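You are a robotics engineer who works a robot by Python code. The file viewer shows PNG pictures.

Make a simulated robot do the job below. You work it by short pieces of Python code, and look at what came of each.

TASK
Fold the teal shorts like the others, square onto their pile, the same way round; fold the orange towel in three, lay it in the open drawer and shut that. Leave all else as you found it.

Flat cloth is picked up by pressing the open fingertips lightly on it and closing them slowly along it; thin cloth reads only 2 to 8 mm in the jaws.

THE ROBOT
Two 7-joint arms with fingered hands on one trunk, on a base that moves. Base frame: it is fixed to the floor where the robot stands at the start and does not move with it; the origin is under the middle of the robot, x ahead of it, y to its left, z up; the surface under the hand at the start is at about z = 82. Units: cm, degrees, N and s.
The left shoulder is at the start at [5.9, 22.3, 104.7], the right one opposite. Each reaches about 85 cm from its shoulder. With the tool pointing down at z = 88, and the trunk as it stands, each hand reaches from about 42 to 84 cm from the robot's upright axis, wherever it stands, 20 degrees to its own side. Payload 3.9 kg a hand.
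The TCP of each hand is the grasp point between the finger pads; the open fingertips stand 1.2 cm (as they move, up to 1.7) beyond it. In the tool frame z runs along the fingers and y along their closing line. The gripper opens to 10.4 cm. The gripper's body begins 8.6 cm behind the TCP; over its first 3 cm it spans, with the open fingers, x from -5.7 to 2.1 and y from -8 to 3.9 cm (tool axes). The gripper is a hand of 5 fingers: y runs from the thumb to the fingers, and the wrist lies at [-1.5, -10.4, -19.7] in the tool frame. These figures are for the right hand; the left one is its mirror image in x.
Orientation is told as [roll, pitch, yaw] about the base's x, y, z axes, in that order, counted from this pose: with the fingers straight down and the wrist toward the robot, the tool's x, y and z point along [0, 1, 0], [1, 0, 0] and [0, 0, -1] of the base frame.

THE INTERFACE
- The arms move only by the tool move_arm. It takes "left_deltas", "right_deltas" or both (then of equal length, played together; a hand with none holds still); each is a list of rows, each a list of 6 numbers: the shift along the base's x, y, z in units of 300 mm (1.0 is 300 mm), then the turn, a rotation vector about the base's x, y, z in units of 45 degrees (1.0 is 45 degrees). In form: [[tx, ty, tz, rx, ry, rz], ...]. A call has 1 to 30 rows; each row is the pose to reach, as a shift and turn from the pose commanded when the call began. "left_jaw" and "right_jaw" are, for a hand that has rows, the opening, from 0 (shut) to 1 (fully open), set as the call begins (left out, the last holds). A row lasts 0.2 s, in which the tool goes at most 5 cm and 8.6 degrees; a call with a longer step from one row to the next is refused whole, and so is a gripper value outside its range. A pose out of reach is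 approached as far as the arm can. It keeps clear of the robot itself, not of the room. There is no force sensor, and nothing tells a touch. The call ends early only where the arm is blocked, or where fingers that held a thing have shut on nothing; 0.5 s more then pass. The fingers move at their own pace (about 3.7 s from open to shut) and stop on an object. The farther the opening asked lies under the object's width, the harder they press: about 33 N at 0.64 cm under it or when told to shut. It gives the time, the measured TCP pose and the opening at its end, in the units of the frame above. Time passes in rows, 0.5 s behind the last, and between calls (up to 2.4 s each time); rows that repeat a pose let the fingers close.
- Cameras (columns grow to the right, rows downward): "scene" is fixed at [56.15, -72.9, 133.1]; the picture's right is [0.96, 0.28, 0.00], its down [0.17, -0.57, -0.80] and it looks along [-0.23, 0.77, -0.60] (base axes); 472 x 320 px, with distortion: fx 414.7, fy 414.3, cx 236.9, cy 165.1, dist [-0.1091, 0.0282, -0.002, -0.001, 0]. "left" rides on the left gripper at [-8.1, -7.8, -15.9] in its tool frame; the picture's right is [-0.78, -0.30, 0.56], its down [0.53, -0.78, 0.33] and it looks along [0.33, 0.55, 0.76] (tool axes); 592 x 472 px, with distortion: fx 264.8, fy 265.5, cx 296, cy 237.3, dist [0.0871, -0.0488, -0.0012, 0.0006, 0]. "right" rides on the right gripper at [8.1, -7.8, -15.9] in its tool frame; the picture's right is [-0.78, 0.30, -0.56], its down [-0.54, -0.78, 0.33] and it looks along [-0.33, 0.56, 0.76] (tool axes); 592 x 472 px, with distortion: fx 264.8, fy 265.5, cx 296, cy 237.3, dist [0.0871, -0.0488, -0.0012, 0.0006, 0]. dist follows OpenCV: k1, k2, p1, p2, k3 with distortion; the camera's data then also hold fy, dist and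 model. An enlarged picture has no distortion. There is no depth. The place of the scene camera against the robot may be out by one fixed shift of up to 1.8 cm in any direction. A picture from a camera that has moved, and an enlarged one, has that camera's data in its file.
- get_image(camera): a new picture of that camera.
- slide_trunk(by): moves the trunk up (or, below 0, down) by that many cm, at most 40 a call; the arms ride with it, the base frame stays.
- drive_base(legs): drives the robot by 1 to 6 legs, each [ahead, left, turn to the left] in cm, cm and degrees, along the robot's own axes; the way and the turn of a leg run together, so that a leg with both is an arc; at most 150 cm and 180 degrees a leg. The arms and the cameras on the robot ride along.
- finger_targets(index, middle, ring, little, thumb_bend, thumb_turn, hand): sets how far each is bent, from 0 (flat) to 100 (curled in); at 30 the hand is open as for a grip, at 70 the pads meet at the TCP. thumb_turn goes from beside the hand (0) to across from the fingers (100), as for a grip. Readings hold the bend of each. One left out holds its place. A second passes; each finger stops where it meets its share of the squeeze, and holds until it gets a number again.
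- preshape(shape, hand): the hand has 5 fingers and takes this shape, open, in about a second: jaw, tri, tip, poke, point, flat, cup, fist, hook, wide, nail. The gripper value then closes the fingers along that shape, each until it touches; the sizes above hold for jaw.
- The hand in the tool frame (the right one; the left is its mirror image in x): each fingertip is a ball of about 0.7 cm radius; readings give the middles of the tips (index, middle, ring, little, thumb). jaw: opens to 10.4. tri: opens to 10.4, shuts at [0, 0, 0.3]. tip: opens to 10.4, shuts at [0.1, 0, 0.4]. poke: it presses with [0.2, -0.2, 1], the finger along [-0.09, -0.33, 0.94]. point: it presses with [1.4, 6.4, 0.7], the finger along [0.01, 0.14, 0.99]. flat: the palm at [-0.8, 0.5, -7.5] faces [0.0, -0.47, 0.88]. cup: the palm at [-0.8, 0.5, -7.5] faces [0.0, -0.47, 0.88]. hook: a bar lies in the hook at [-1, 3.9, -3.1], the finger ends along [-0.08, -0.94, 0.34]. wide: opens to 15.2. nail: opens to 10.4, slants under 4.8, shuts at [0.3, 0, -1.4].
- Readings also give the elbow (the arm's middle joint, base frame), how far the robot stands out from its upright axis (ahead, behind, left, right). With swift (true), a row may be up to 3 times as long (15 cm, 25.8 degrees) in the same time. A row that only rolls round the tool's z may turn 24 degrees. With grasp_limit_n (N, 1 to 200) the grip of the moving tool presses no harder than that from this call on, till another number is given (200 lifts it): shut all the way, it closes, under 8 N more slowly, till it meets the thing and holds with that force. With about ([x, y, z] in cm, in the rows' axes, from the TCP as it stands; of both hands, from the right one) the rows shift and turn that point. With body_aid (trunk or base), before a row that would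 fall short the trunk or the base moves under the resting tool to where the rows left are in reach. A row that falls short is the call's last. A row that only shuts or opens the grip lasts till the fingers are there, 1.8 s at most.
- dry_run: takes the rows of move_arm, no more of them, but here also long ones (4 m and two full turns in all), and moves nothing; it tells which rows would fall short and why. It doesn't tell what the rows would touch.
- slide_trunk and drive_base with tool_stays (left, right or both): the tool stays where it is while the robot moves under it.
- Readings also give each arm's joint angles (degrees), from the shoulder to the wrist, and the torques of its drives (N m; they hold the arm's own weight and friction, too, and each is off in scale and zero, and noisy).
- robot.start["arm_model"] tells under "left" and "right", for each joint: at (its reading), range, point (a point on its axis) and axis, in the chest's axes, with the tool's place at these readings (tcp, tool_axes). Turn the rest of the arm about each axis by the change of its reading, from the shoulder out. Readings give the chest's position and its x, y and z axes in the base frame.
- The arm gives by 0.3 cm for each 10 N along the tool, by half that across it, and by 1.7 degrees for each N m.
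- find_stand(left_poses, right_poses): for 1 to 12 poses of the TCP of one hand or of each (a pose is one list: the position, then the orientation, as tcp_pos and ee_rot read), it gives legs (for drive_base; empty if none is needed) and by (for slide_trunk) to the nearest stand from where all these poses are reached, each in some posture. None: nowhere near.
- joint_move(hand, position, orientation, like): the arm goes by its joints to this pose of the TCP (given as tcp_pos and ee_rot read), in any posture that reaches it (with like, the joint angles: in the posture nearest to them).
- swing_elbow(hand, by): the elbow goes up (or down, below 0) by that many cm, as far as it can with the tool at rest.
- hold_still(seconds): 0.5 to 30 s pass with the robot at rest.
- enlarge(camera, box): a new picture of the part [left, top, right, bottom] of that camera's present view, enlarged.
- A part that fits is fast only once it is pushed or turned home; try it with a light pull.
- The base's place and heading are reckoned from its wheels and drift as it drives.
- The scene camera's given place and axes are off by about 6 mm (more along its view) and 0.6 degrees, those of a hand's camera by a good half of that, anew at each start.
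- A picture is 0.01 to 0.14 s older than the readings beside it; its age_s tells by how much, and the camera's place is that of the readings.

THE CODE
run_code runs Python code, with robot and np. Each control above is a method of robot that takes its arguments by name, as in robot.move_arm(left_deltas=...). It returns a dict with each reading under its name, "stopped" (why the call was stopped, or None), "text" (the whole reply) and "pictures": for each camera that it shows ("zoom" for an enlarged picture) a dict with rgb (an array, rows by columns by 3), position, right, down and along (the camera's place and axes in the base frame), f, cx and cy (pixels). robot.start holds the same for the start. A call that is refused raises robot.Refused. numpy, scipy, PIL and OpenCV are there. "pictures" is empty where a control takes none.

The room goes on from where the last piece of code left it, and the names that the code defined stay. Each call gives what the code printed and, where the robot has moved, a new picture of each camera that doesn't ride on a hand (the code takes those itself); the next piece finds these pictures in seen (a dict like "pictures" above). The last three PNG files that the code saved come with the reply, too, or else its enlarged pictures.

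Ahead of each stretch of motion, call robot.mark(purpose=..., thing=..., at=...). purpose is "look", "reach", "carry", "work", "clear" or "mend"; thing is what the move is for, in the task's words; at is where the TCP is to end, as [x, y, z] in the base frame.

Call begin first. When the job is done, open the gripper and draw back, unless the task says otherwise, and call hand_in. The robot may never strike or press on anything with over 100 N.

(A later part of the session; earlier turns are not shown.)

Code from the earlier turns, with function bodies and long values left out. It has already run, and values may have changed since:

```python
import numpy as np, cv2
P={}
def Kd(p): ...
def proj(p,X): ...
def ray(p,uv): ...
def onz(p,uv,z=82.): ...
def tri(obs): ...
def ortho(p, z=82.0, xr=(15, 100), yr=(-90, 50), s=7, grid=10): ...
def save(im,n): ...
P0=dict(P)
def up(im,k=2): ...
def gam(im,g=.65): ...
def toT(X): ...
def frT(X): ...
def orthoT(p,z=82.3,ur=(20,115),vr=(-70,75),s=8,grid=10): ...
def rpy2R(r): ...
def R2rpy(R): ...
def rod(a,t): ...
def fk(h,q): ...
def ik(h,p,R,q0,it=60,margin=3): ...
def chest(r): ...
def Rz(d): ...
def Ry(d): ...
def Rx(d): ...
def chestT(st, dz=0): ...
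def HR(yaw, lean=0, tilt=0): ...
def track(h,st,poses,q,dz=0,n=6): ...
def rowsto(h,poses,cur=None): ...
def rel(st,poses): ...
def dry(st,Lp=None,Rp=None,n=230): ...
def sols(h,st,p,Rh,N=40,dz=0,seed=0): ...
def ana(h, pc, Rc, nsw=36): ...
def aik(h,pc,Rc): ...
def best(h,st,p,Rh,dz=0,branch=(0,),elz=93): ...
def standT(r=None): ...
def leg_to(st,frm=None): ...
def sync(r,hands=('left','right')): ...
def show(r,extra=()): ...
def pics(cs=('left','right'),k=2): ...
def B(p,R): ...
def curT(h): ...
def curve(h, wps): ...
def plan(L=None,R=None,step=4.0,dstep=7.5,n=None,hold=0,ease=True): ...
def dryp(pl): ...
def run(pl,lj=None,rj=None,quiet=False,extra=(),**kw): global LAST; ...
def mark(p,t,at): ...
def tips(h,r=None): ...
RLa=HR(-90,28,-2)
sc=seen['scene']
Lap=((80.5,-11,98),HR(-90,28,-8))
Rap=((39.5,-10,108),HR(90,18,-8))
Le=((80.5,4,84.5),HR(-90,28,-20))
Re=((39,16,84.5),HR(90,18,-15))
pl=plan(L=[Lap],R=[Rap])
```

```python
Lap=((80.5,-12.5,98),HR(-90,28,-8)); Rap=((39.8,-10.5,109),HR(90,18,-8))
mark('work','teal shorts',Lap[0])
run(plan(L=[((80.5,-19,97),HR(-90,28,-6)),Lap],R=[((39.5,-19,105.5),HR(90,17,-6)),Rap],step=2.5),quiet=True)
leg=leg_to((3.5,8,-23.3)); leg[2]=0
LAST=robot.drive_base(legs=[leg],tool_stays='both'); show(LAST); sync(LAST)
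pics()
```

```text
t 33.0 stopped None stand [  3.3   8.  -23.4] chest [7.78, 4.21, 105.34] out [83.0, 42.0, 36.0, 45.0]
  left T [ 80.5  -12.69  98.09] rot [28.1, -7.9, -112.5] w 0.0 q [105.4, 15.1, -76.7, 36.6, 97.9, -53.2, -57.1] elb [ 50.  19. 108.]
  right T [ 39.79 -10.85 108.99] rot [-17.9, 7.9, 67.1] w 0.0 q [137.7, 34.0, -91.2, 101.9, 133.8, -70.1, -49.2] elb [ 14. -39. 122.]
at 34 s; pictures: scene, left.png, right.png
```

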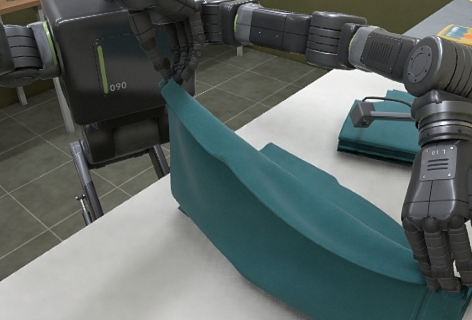

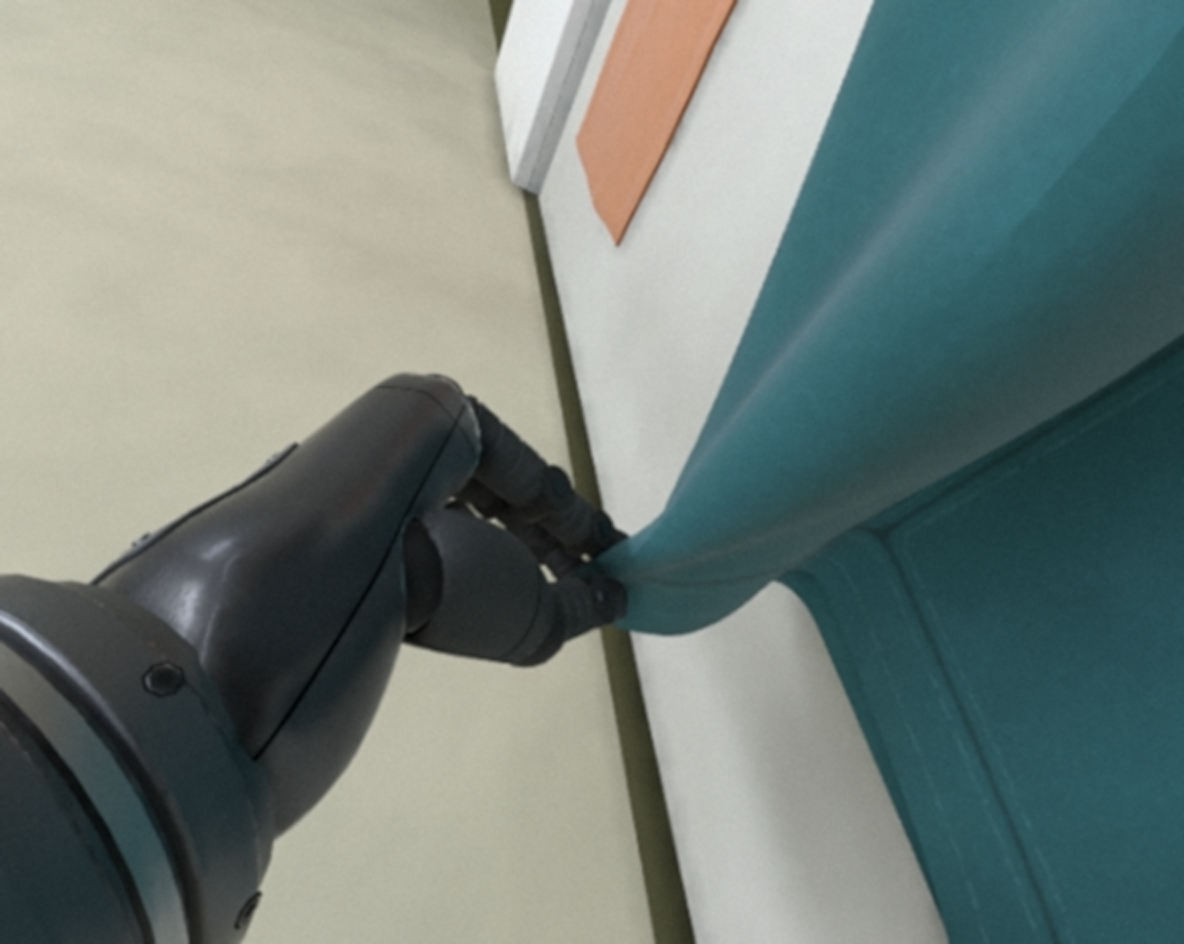

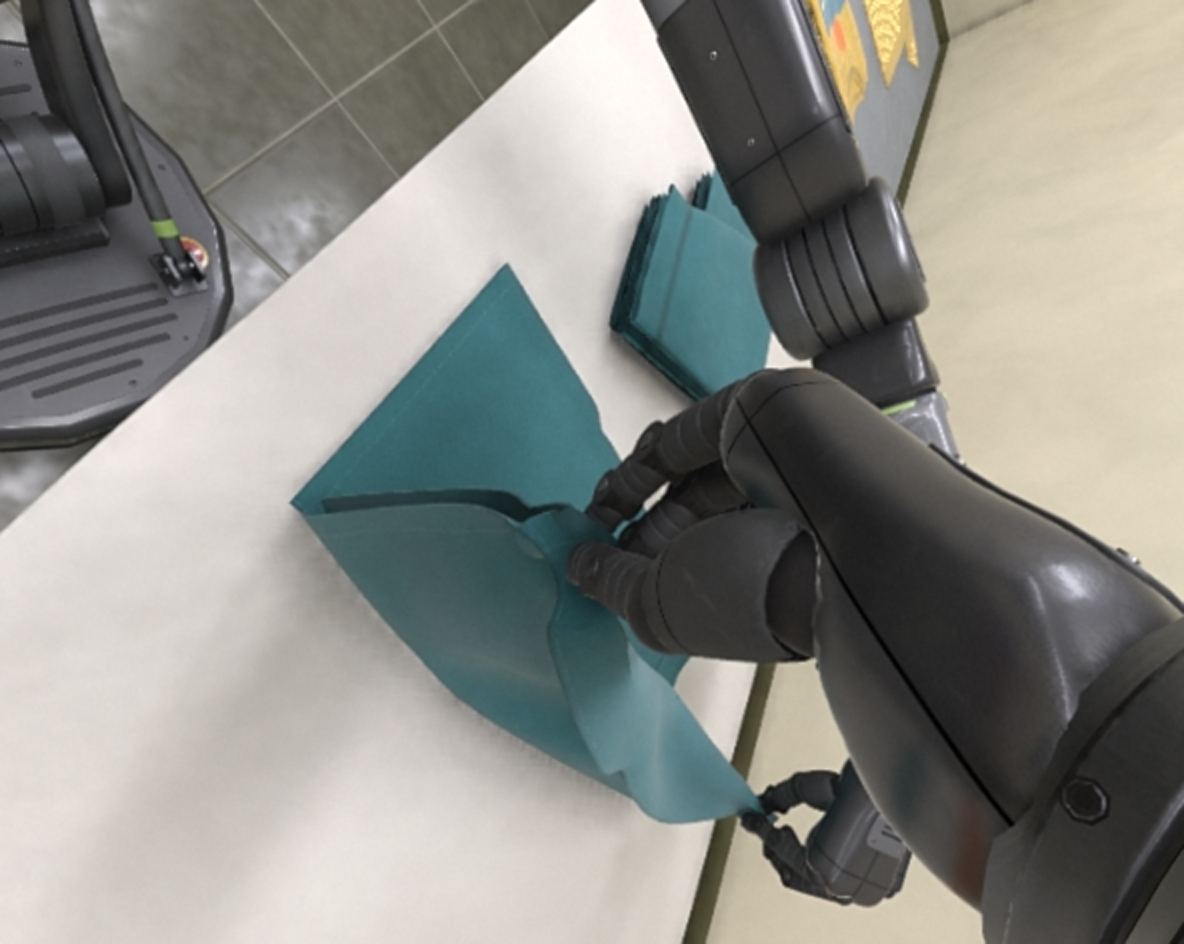

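```python
P5=dict(P)
print('junction',toT(onz(P['left'],np.array([(888,537),(1040,900)])/2-.25,82.6)).round(1).tolist())
print('right cam',toT(onz(P['right'],np.array([(507,263),(290,502),(598,410)])/2-.25,82.5)).round(1).tolist())
Le=((81,1,86.5),HR(-90,28,-18)); Re=((40.5,13,87),HR(90,18,-15))
pl=plan(L=[((80.7,-5,93),HR(-90,28,-13)),Le],R=[((40.2,1,99),HR(90,18,-12)),Re],step=2.5); dryp(pl)
Le2=((81,3,84.5),HR(-90,28,-25)); Re2=((41,17,84.5),HR(90,18,-25))
pl2=plan(L=[((80.7,-5,93),HR(-90,28,-13)),Le,Le2],R=[((40.2,1,99),HR(90,18,-12)),Re,Re2],step=2.5); dryp(pl2)
save(orthoT(P['right'],82.5,(25,95),(-30,60),12),'o_right.png')
```

```text
junction [[78.8, -15.1, 82.6], [81.1, -1.4, 82.6]]
right cam [[38.6, 19.4, 82.5], [36.9, -9.5, 82.5], [55.9, 16.5, 82.5]]
15 rows; every row is in reach
18 rows; every row is in reach
at 34 s; pictures: scene, o_right.png
```

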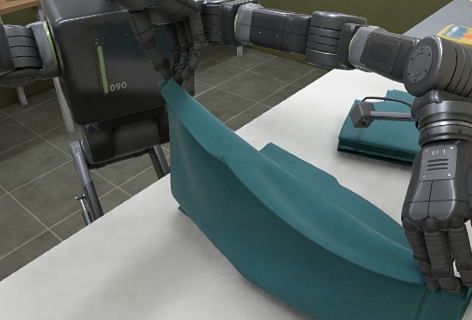

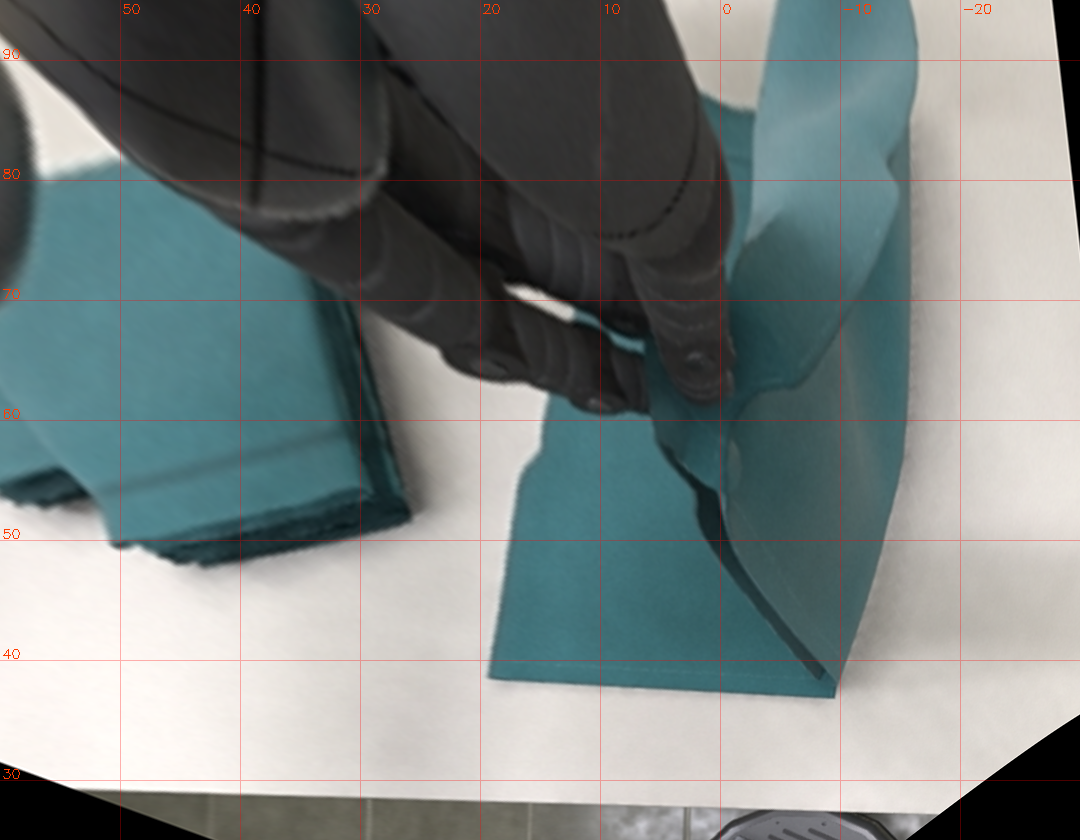

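```python
Le=((81.8,0.5,86.5),HR(-90,28,-20)); Re=((41.2,13,87),HR(90,18,-20))
mark('work','teal shorts',Le[0])
run(plan(L=[((81,-5.5,93),HR(-90,28,-13)),Le],R=[((40.6,1,99),HR(90,18,-13)),Re],step=2.5))
pics()
```

```text
t 37.4 stopped None stand [  3.3   8.  -23.4] chest [7.97, 4.36, 105.22] out [78.0, 42.0, 50.0, 29.0]
  left T [81.81  0.63 86.48] rot [28.1, -19.8, -112.7] w 0.0 q [84.4, 40.2, -67.0, 59.3, 109.7, -40.5, -71.9] elb [49. 34. 98.]
  right T [41.25 13.1  86.99] rot [-18.1, 20.0, 67.2] w 0.0 q [125.6, -11.8, -101.3, 99.1, 98.6, -51.4, -10.2] elb [ 30. -18. 118.]
  err left [ 0.01  0.13 -0.02]
  err right [ 0.05  0.1  -0.01]
at 38 s; pictures: scene, left.png, right.png
```

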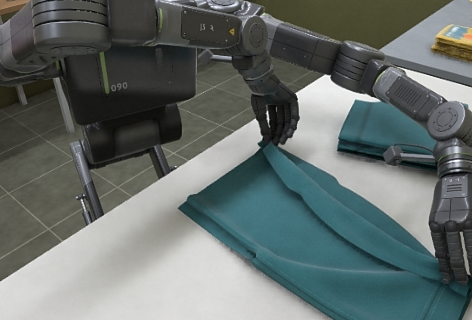

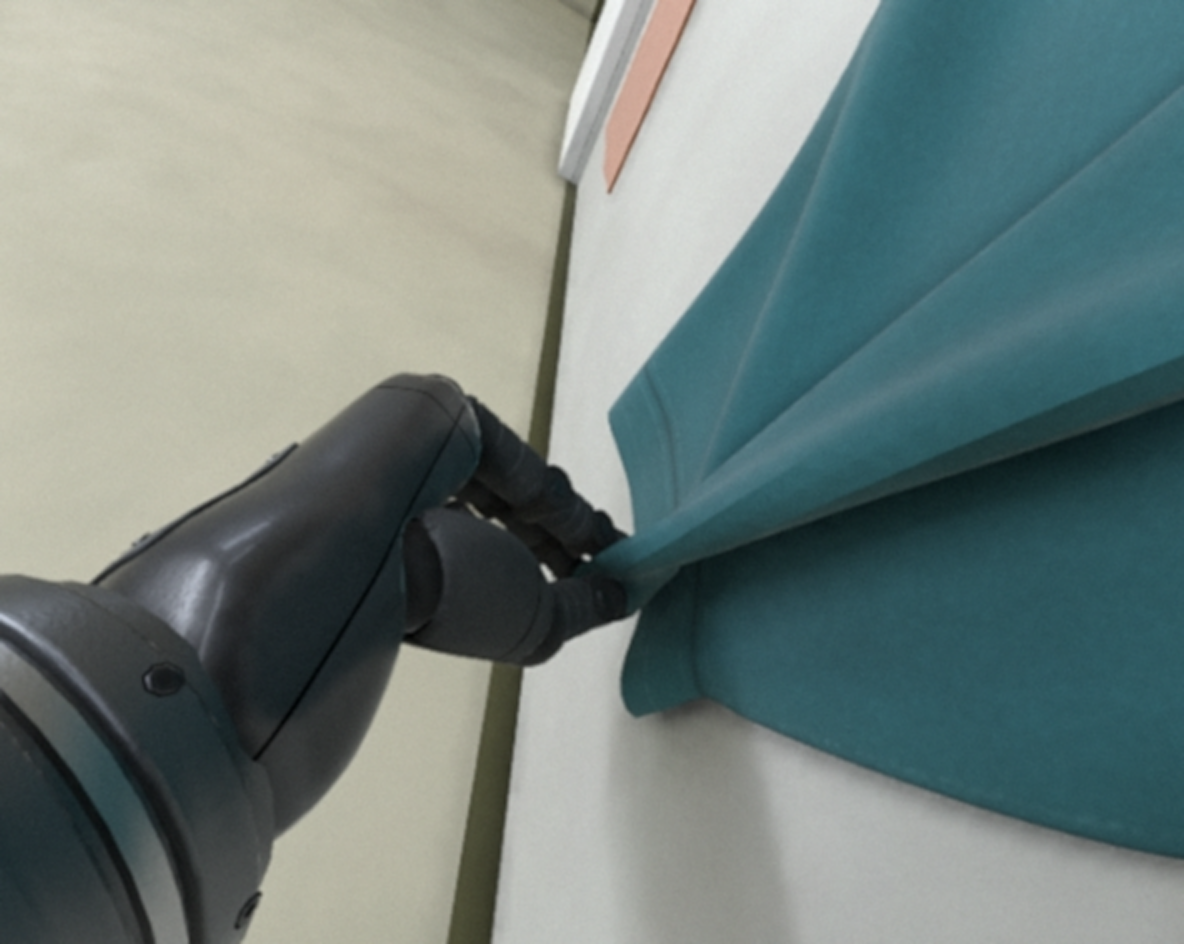

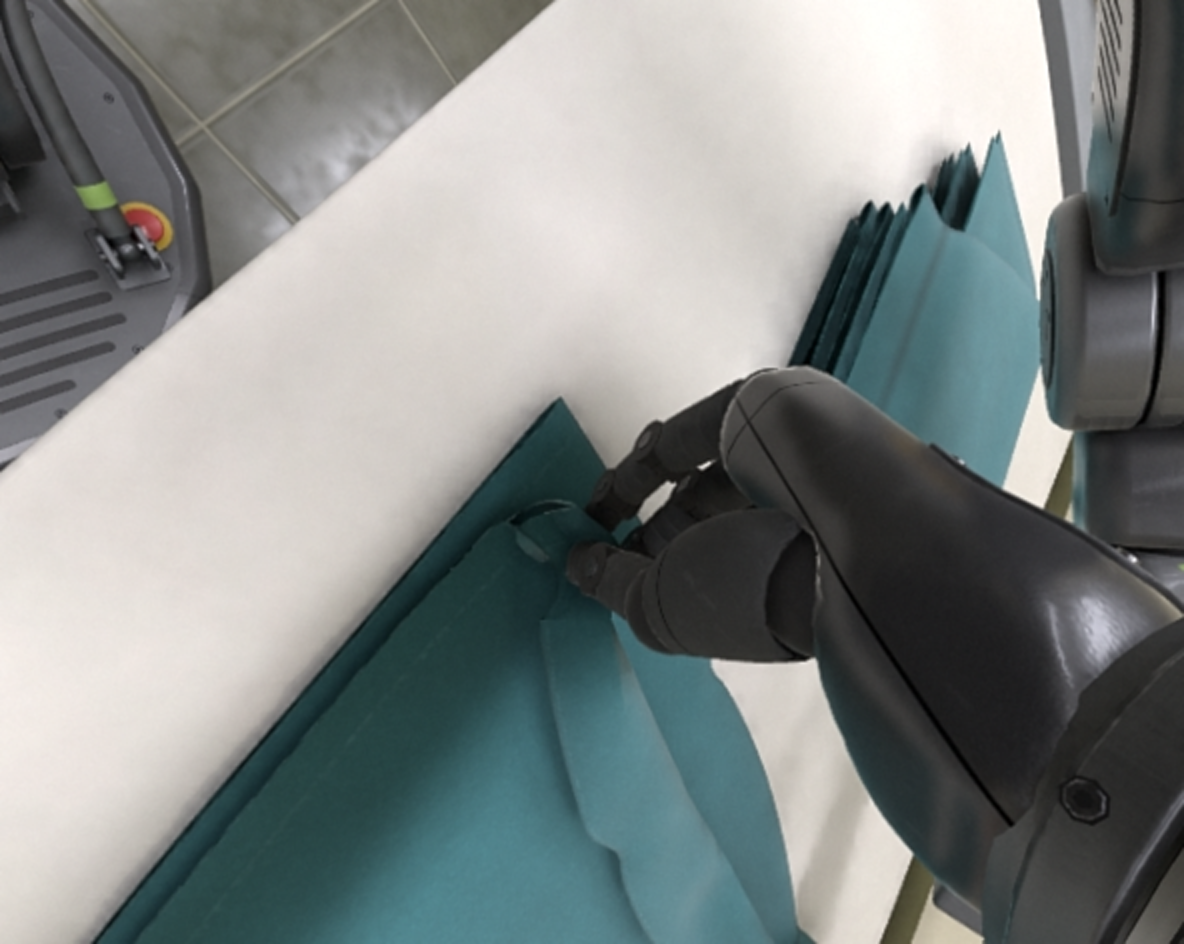

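```python
P6=dict(P)
r=robot.enlarge(camera='scene',box=[165,110,472,320]); Zs=r['pictures']['zoom']; save(gam(up(Zs['rgb'],2.5),.8),'z1.png')
save(gam(orthoT(Zs,83,(28,92),(-25,30),14,5),.8),'z2.png')
print('left',toT(onz(P['left'],np.array([(637,717),(703,697),(610,413),(645,368)])/2-.25,83)).round(1).tolist())
print('right',toT(onz(P['right'],np.array([(560,398),(95,943),(135,943)])/2-.25,82.5)).round(1).tolist())
```

```text
left [[85.7, 3.6, 83.0], [81.3, 4.4, 83.0], [87.4, -16.8, 83.0], [82.7, -15.8, 83.0]]
right [[38.5, 19.0, 82.5], [37.1, -3.4, 82.5], [38.1, -3.2, 82.5]]
at 38 s; pictures: z1.png, z2.png
```

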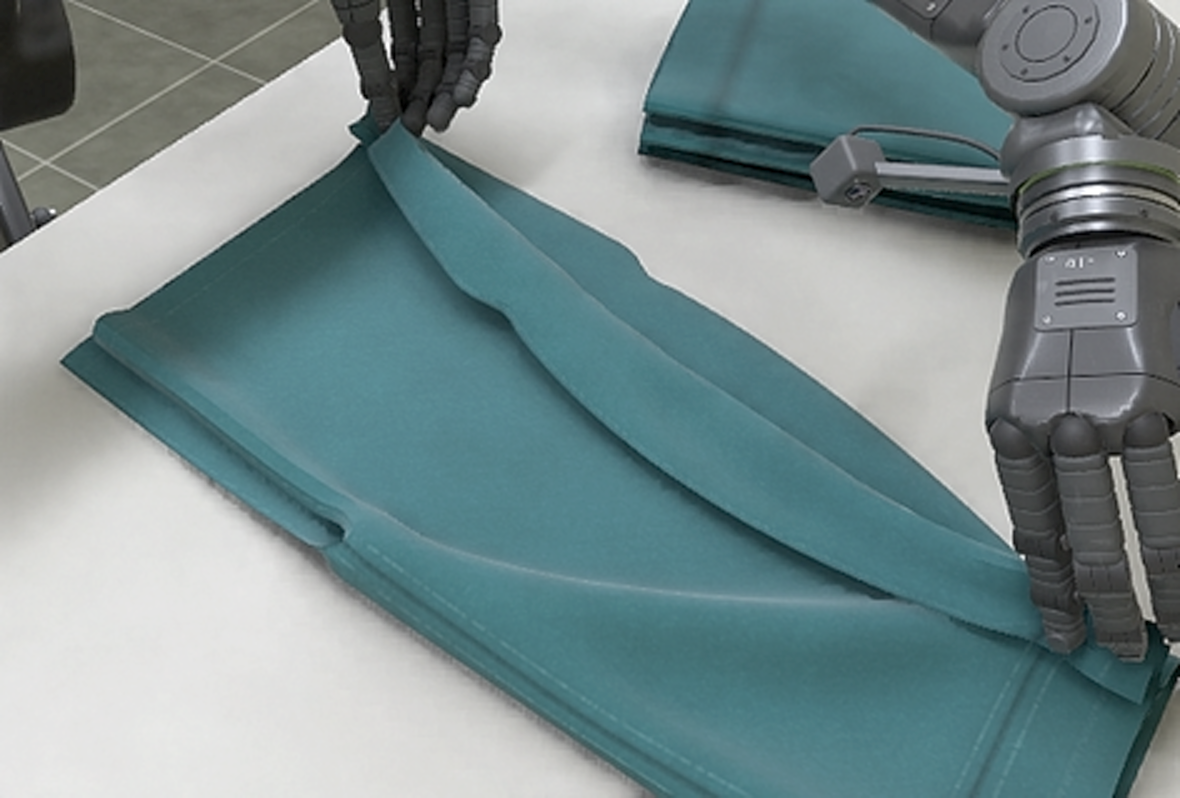

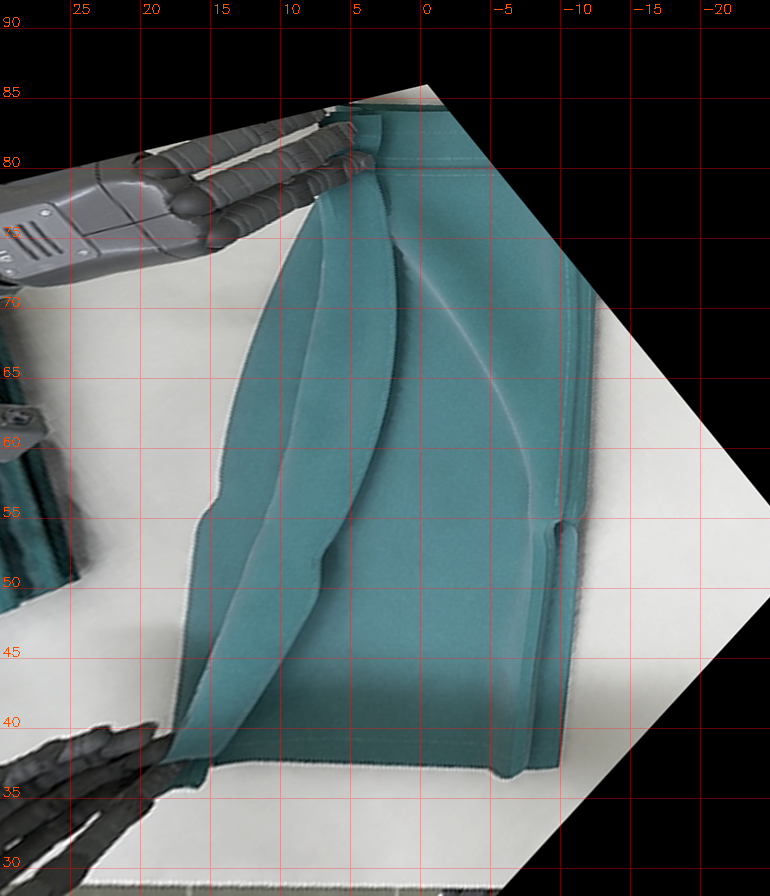

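```python
def body(h,p,R):
    s=1 if h=='right' else -1
    return {k:(np.array(p)+R@np.array(v)).round(1).tolist() for k,v in dict(cam=(8.1*s,-7.8,-15.9),wrist=(-1.5*s,-10.4,-19.7),thumbbase=(0,-8,-9),knuck=(-3*s,4,-9)).items()}
Le=((81.8,2.4,84.6),HR(-90,28,-27)); Re=((41,15.8,84.6),HR(90,18,-38))
print(body('left',*Le),body('right',*Re))
pl=plan(L=[Le],R=[Re],step=1.2,dstep=5); r=dryp(pl)
if 'every row' in r['text']:
    run(pl); pics()
```

```text
{'cam': [67.2, 14.0, 90.2], 'wrist': [73.9, 19.9, 96.0], 'thumbbase': [77.6, 13.1, 88.0], 'knuck': [80.2, 3.1, 94.8]} {'cam': [28.4, 17.4, 99.3], 'wrist': [36.3, 19.4, 106.1], 'thumbbase': [38.2, 14.8, 96.3], 'knuck': [41.1, 24.8, 89.6]}
6 rows; right hand would fall short: row 5, 6 (row 5: joint 2 at its end (1 is at the shoulder); short by 0.5 cm and 2.0 degrees; no clear posture reaches the last pose from here; it does with the base 7.1 cm ahead and 7.1 to the left; it does with the tool turned by [13.0, 6.0, -4.0] degrees about the base axes; with body_aid the robot looks for a place from which the rows are in reach)
at 38 s; pictures: scene
```

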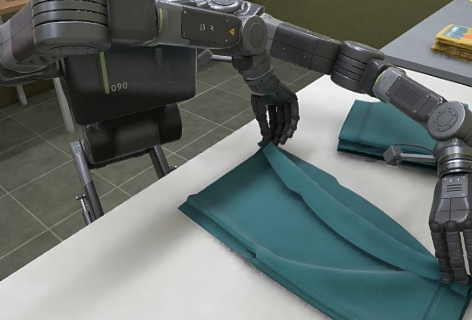

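```python
Re=((41,15.8,84.6),HR(90,18,-24))
pl=plan(L=[Le],R=[Re],step=1.2,dstep=5); r=dryp(pl)
if 'every row' in r['text']:
    run(pl,quiet=True)
    mark('clear','teal shorts',(81,7,91))
    run(plan(L=[((81.8,2.8,84.9),HR(-90,28,-27))],R=[((41,16.2,84.9),HR(90,18,-20))],n=2,hold=2),lj=.25,rj=.25,quiet=True)
    pl=plan(L=[((81.6,6.5,85.6),HR(-90,28,-22)),((79,9,93),HR(-90,24,-10))],R=[((41,19,85.6),HR(88,18,-10)),((41,17,94),HR(75,15,0))],step=2.5); r=dryp(pl)
    if 'every row' in r['text']: run(pl)
    pics()
```

```text
6 rows; every row is in reach
8 rows; every row is in reach
t 42.6 stopped None stand [  3.3   8.  -23.4] chest [7.92, 4.41, 105.32] out [74.0, 42.0, 54.0, 28.0]
  left T [79.01  9.16 92.94] rot [24.0, -10.1, -112.5] w 2.6 q [93.6, 50.3, -68.6, 67.4, 105.0, -57.3, -62.4] elb [ 48.  39. 103.]
  right T [41.03 17.07 93.97] rot [-14.6, -3.6, 52.9] w 2.78 q [114.6, -3.9, -86.2, 105.6, 80.6, -52.0, 15.2] elb [ 31. -23. 113.]
  err left [ 0.01  0.16 -0.06]
  err right [ 0.03  0.07 -0.03]
at 43 s; pictures: scene, left.png, right.png
```

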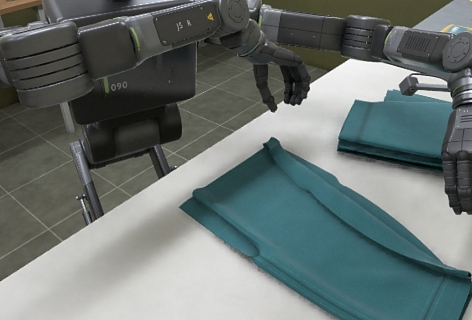

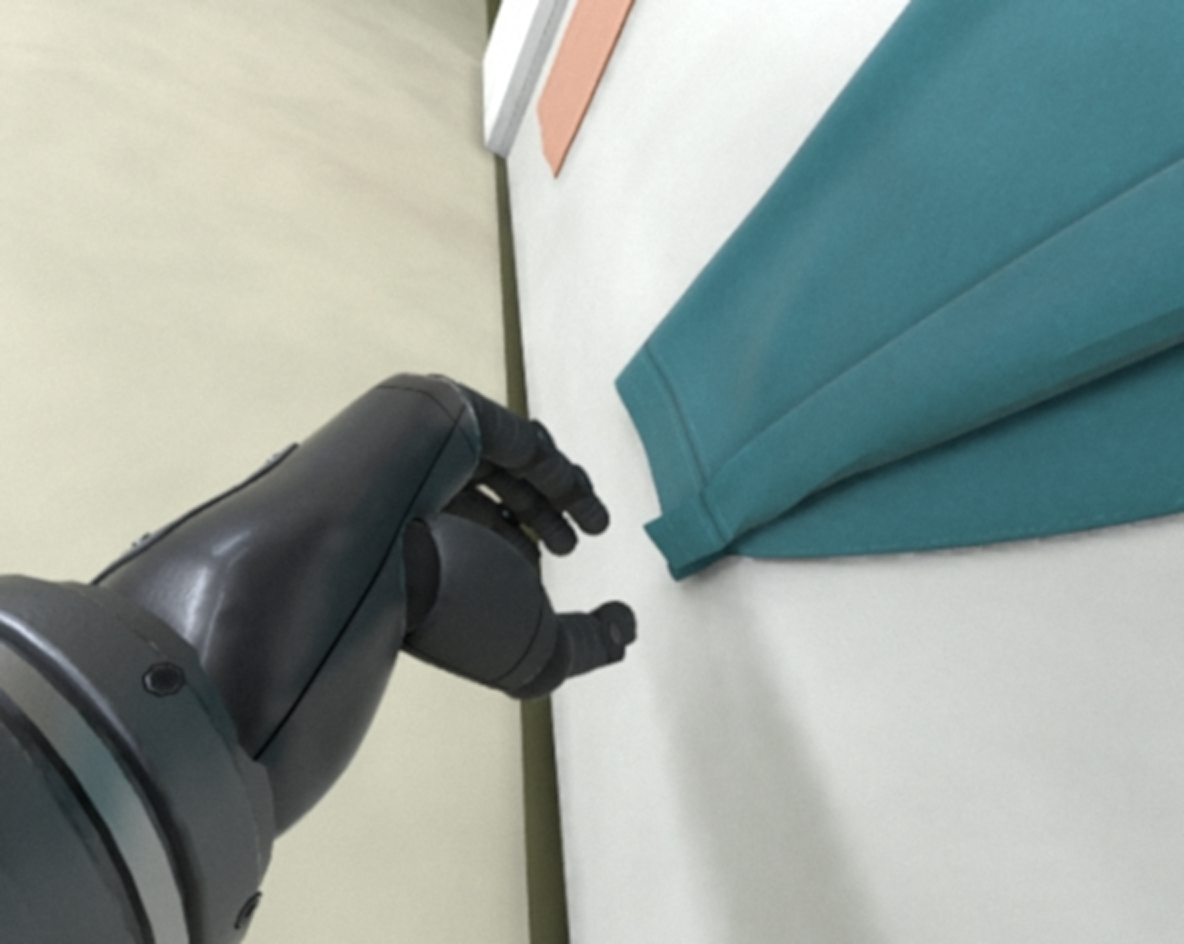

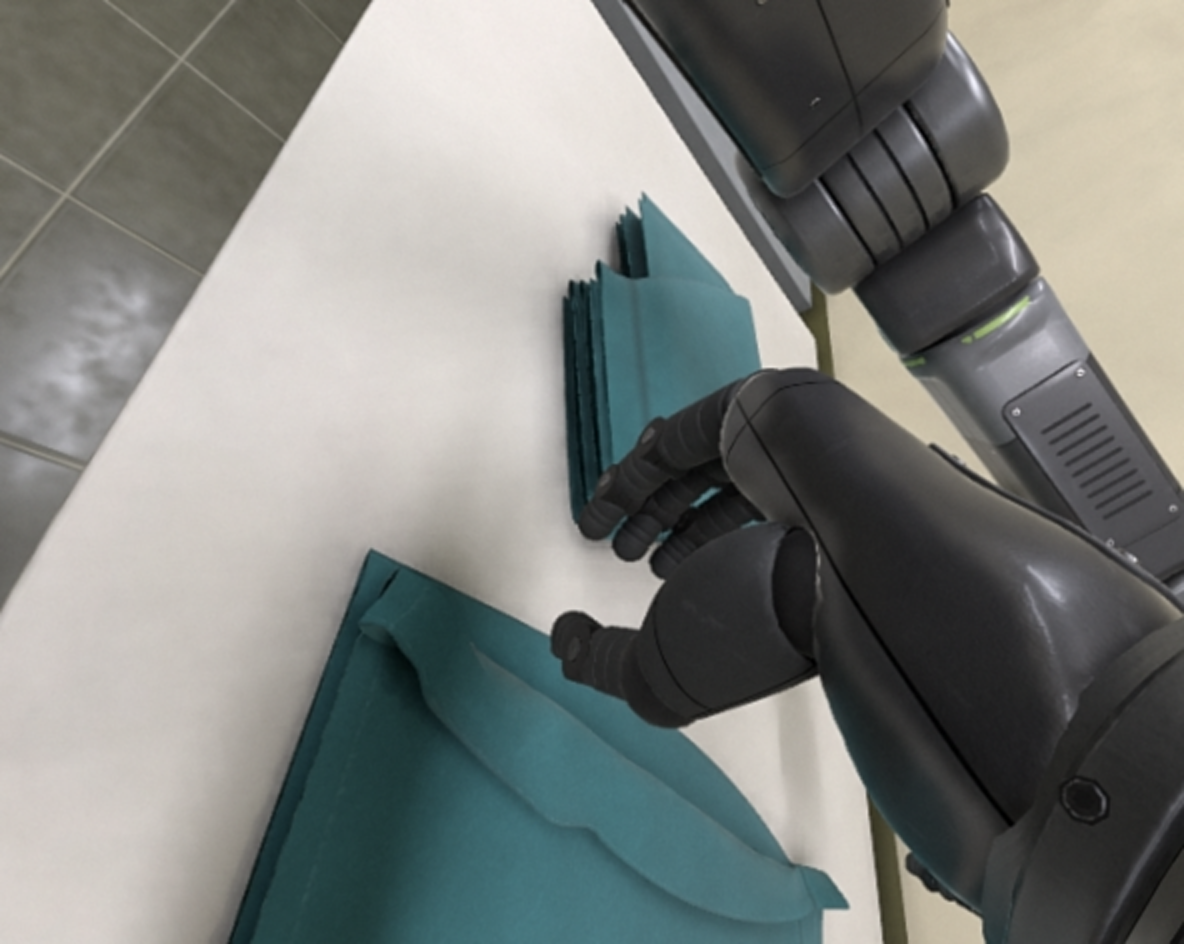

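```python
P7=dict(P)
r=robot.enlarge(camera='scene',box=[165,110,472,320]); Zs=r['pictures']['zoom']; save(gam(up(Zs['rgb'],2.5),.8),'z1.png')
a=gam(orthoT(Zs,83.5,(28,92),(-20,25),13,5),.8); b=gam(orthoT(P['right'],83.5,(28,92),(-20,25),13,5),.8); c=gam(orthoT(P['left'],83.5,(28,92),(-20,25),13,5),.8)
save(np.hstack([a,b,c]),'z2.png')
r=robot.enlarge(camera='scene',box=[170,170,280,275]); save(gam(up(r['pictures']['zoom']['rgb'],2.5),.7),'z3.png')
```

```text
at 43 s; pictures: z1.png, z2.png, z3.png
```

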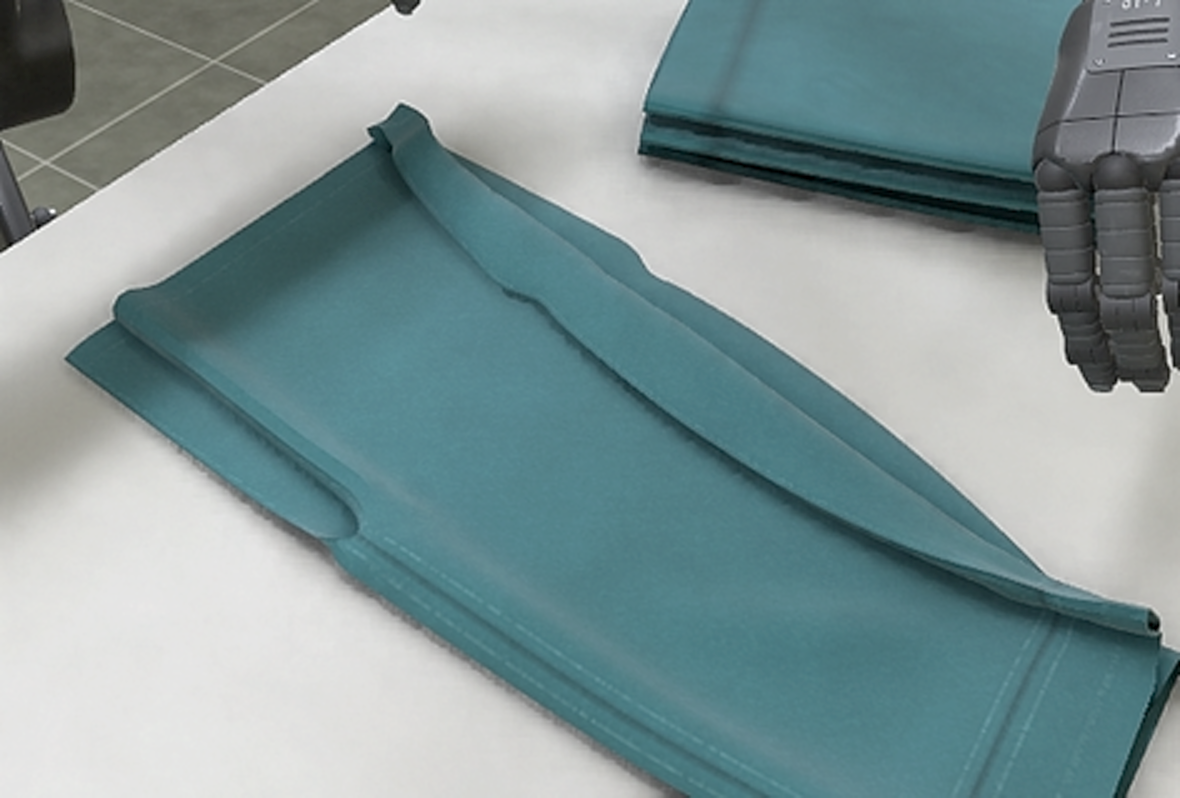

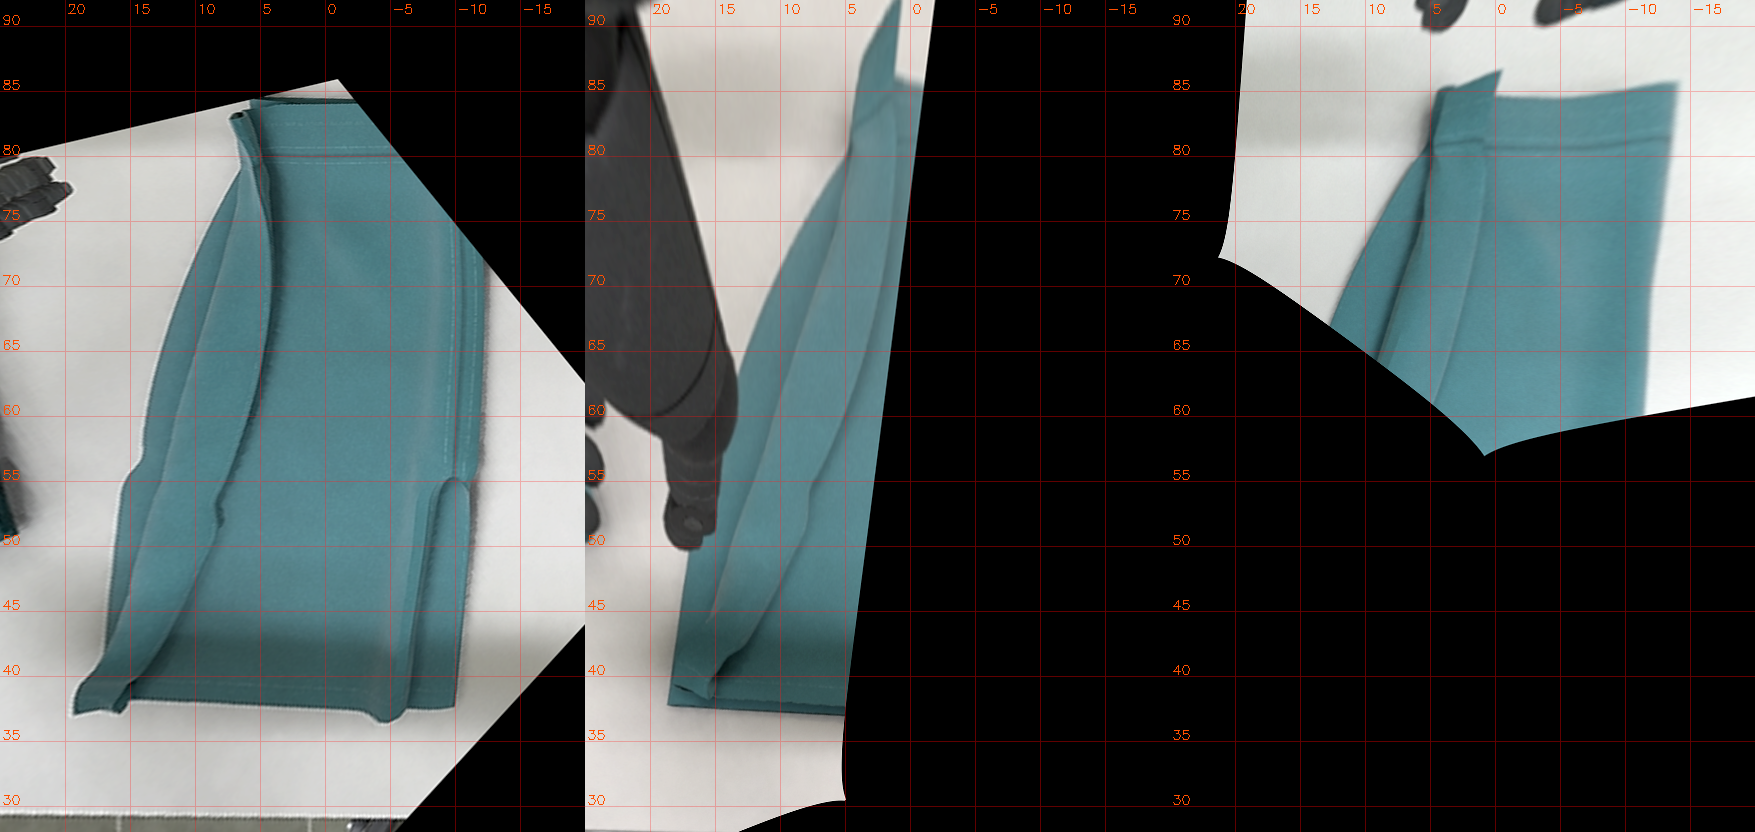

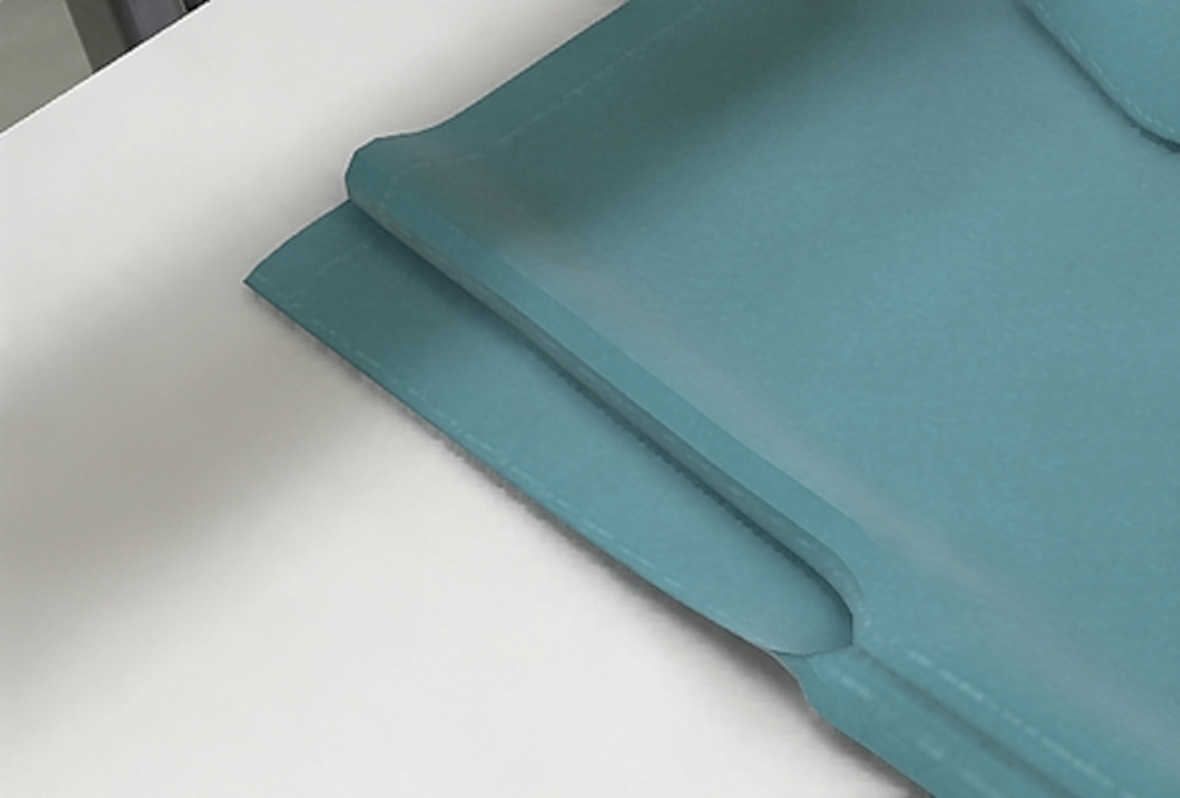

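```python
mark('mend','teal shorts',(63,15,88))
Rs=HR(-90,20,-6)
pl=plan(L=[((68,0,90),Rs),((63,-0.5,85.2),Rs)],R=[((41,-2,101),HR(55,15,0)),((44,-14,103),HR(35,15,0))],step=3.5); dryp(pl)
run(pl,quiet=True)
pl=plan(L=[((63,0.8,84.25),Rs),((63,9,84.3),Rs),((63,13.5,86),Rs),((65,15,92),Rs)],step=1.5); r=dryp(pl)
run(pl)
pics()
```

```text
12 rows; every row is in reach
17 rows; every row is in reach
t 49.2 stopped None stand [  3.3   8.  -23.4] chest [7.74, 4.4, 105.41] out [59.0, 42.0, 60.0, 51.0]
  left T [64.92 15.09 91.97] rot [20.2, -6.2, -113.0] w 2.6 q [90.8, 73.5, -69.9, 103.8, 103.4, -56.3, -45.8] elb [ 40.  50. 104.]
  right T [ 44.03 -13.93 102.99] rot [-8.9, -12.2, 13.4] w 2.78 q [119.2, 45.0, -81.8, 119.4, 88.1, -57.8, 21.3] elb [ 13. -44. 113.]
  err left [-0.08  0.09 -0.03]
at 49 s; pictures: scene, left.png, right.png
```

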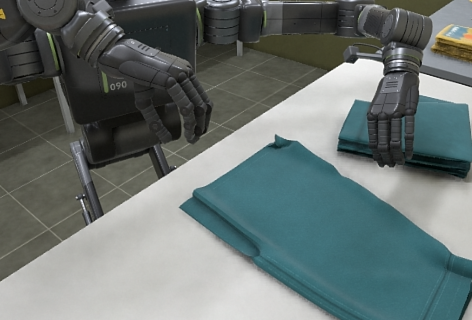

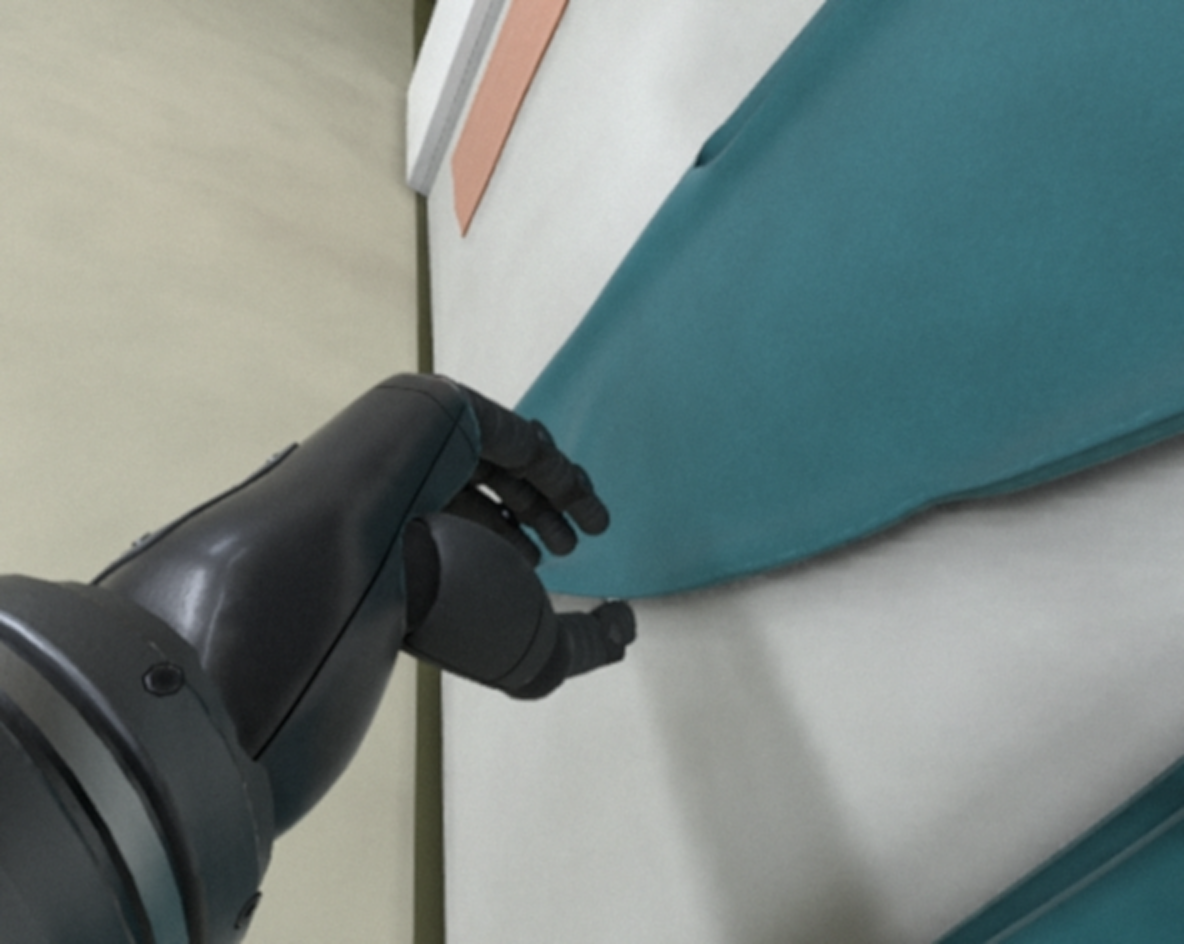

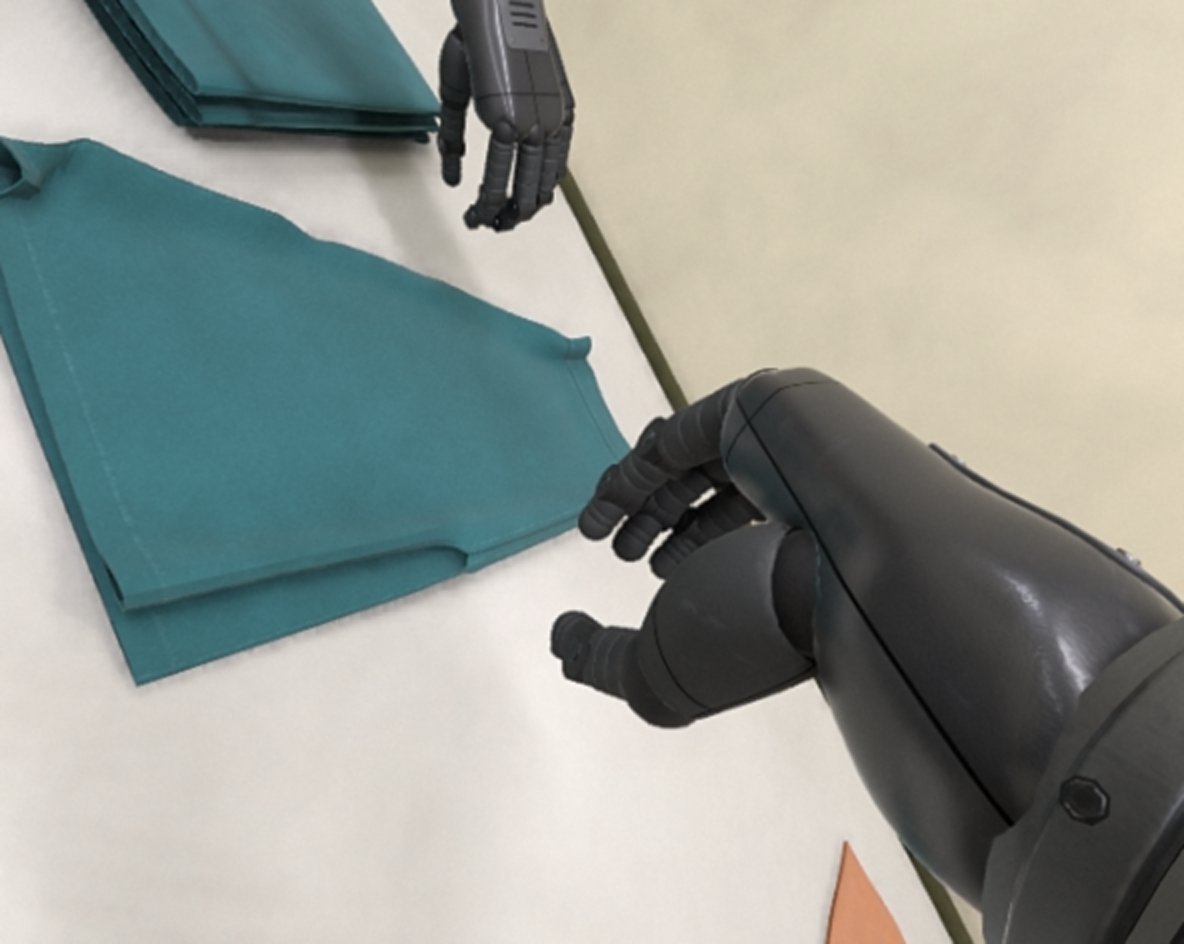

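```python
P8=dict(P)
r=robot.enlarge(camera='scene',box=[165,110,472,320]); Zs=r['pictures']['zoom']; save(gam(up(Zs['rgb'],2.5),.8),'z1.png')
a=gam(orthoT(Zs,83,(28,92),(-20,28),12,5),.8); b=gam(orthoT(P['right'],83,(28,92),(-20,28),12,5),.8); c=gam(orthoT(P['left'],83,(28,92),(-20,28),12,5),.8)
save(np.hstack([a,b,c]),'z2.png')
def zoom(c,box,k=2,g=.7):
    z=robot.enlarge(camera=c,box=box)['pictures']['zoom']; return gam(up(z['rgb'],k),g)
a=zoom('scene',[245,120,325,175],1.5); b=zoom('scene',[412,240,472,305],1.5); c=zoom('right',[0,50,100,130],1.2); d=zoom('right',[245,145,335,235],1.2)
def grid2(ims):
    H=max(i.shape[0] for i in ims); W=max(i.shape[1] for i in ims); n=(len(ims)+1)//2; o=np.zeros((n*H,2*W,3),np.uint8)
    for k,i in enumerate(ims): o[k//2*H:k//2*H+i.shape[0],k%2*W:k%2*W+i.shape[1]]=i
    return o
save(grid2([a,b,c,d]),'z3.png')
```

```text
at 49 s; pictures: z1.png, z2.png, z3.png
```

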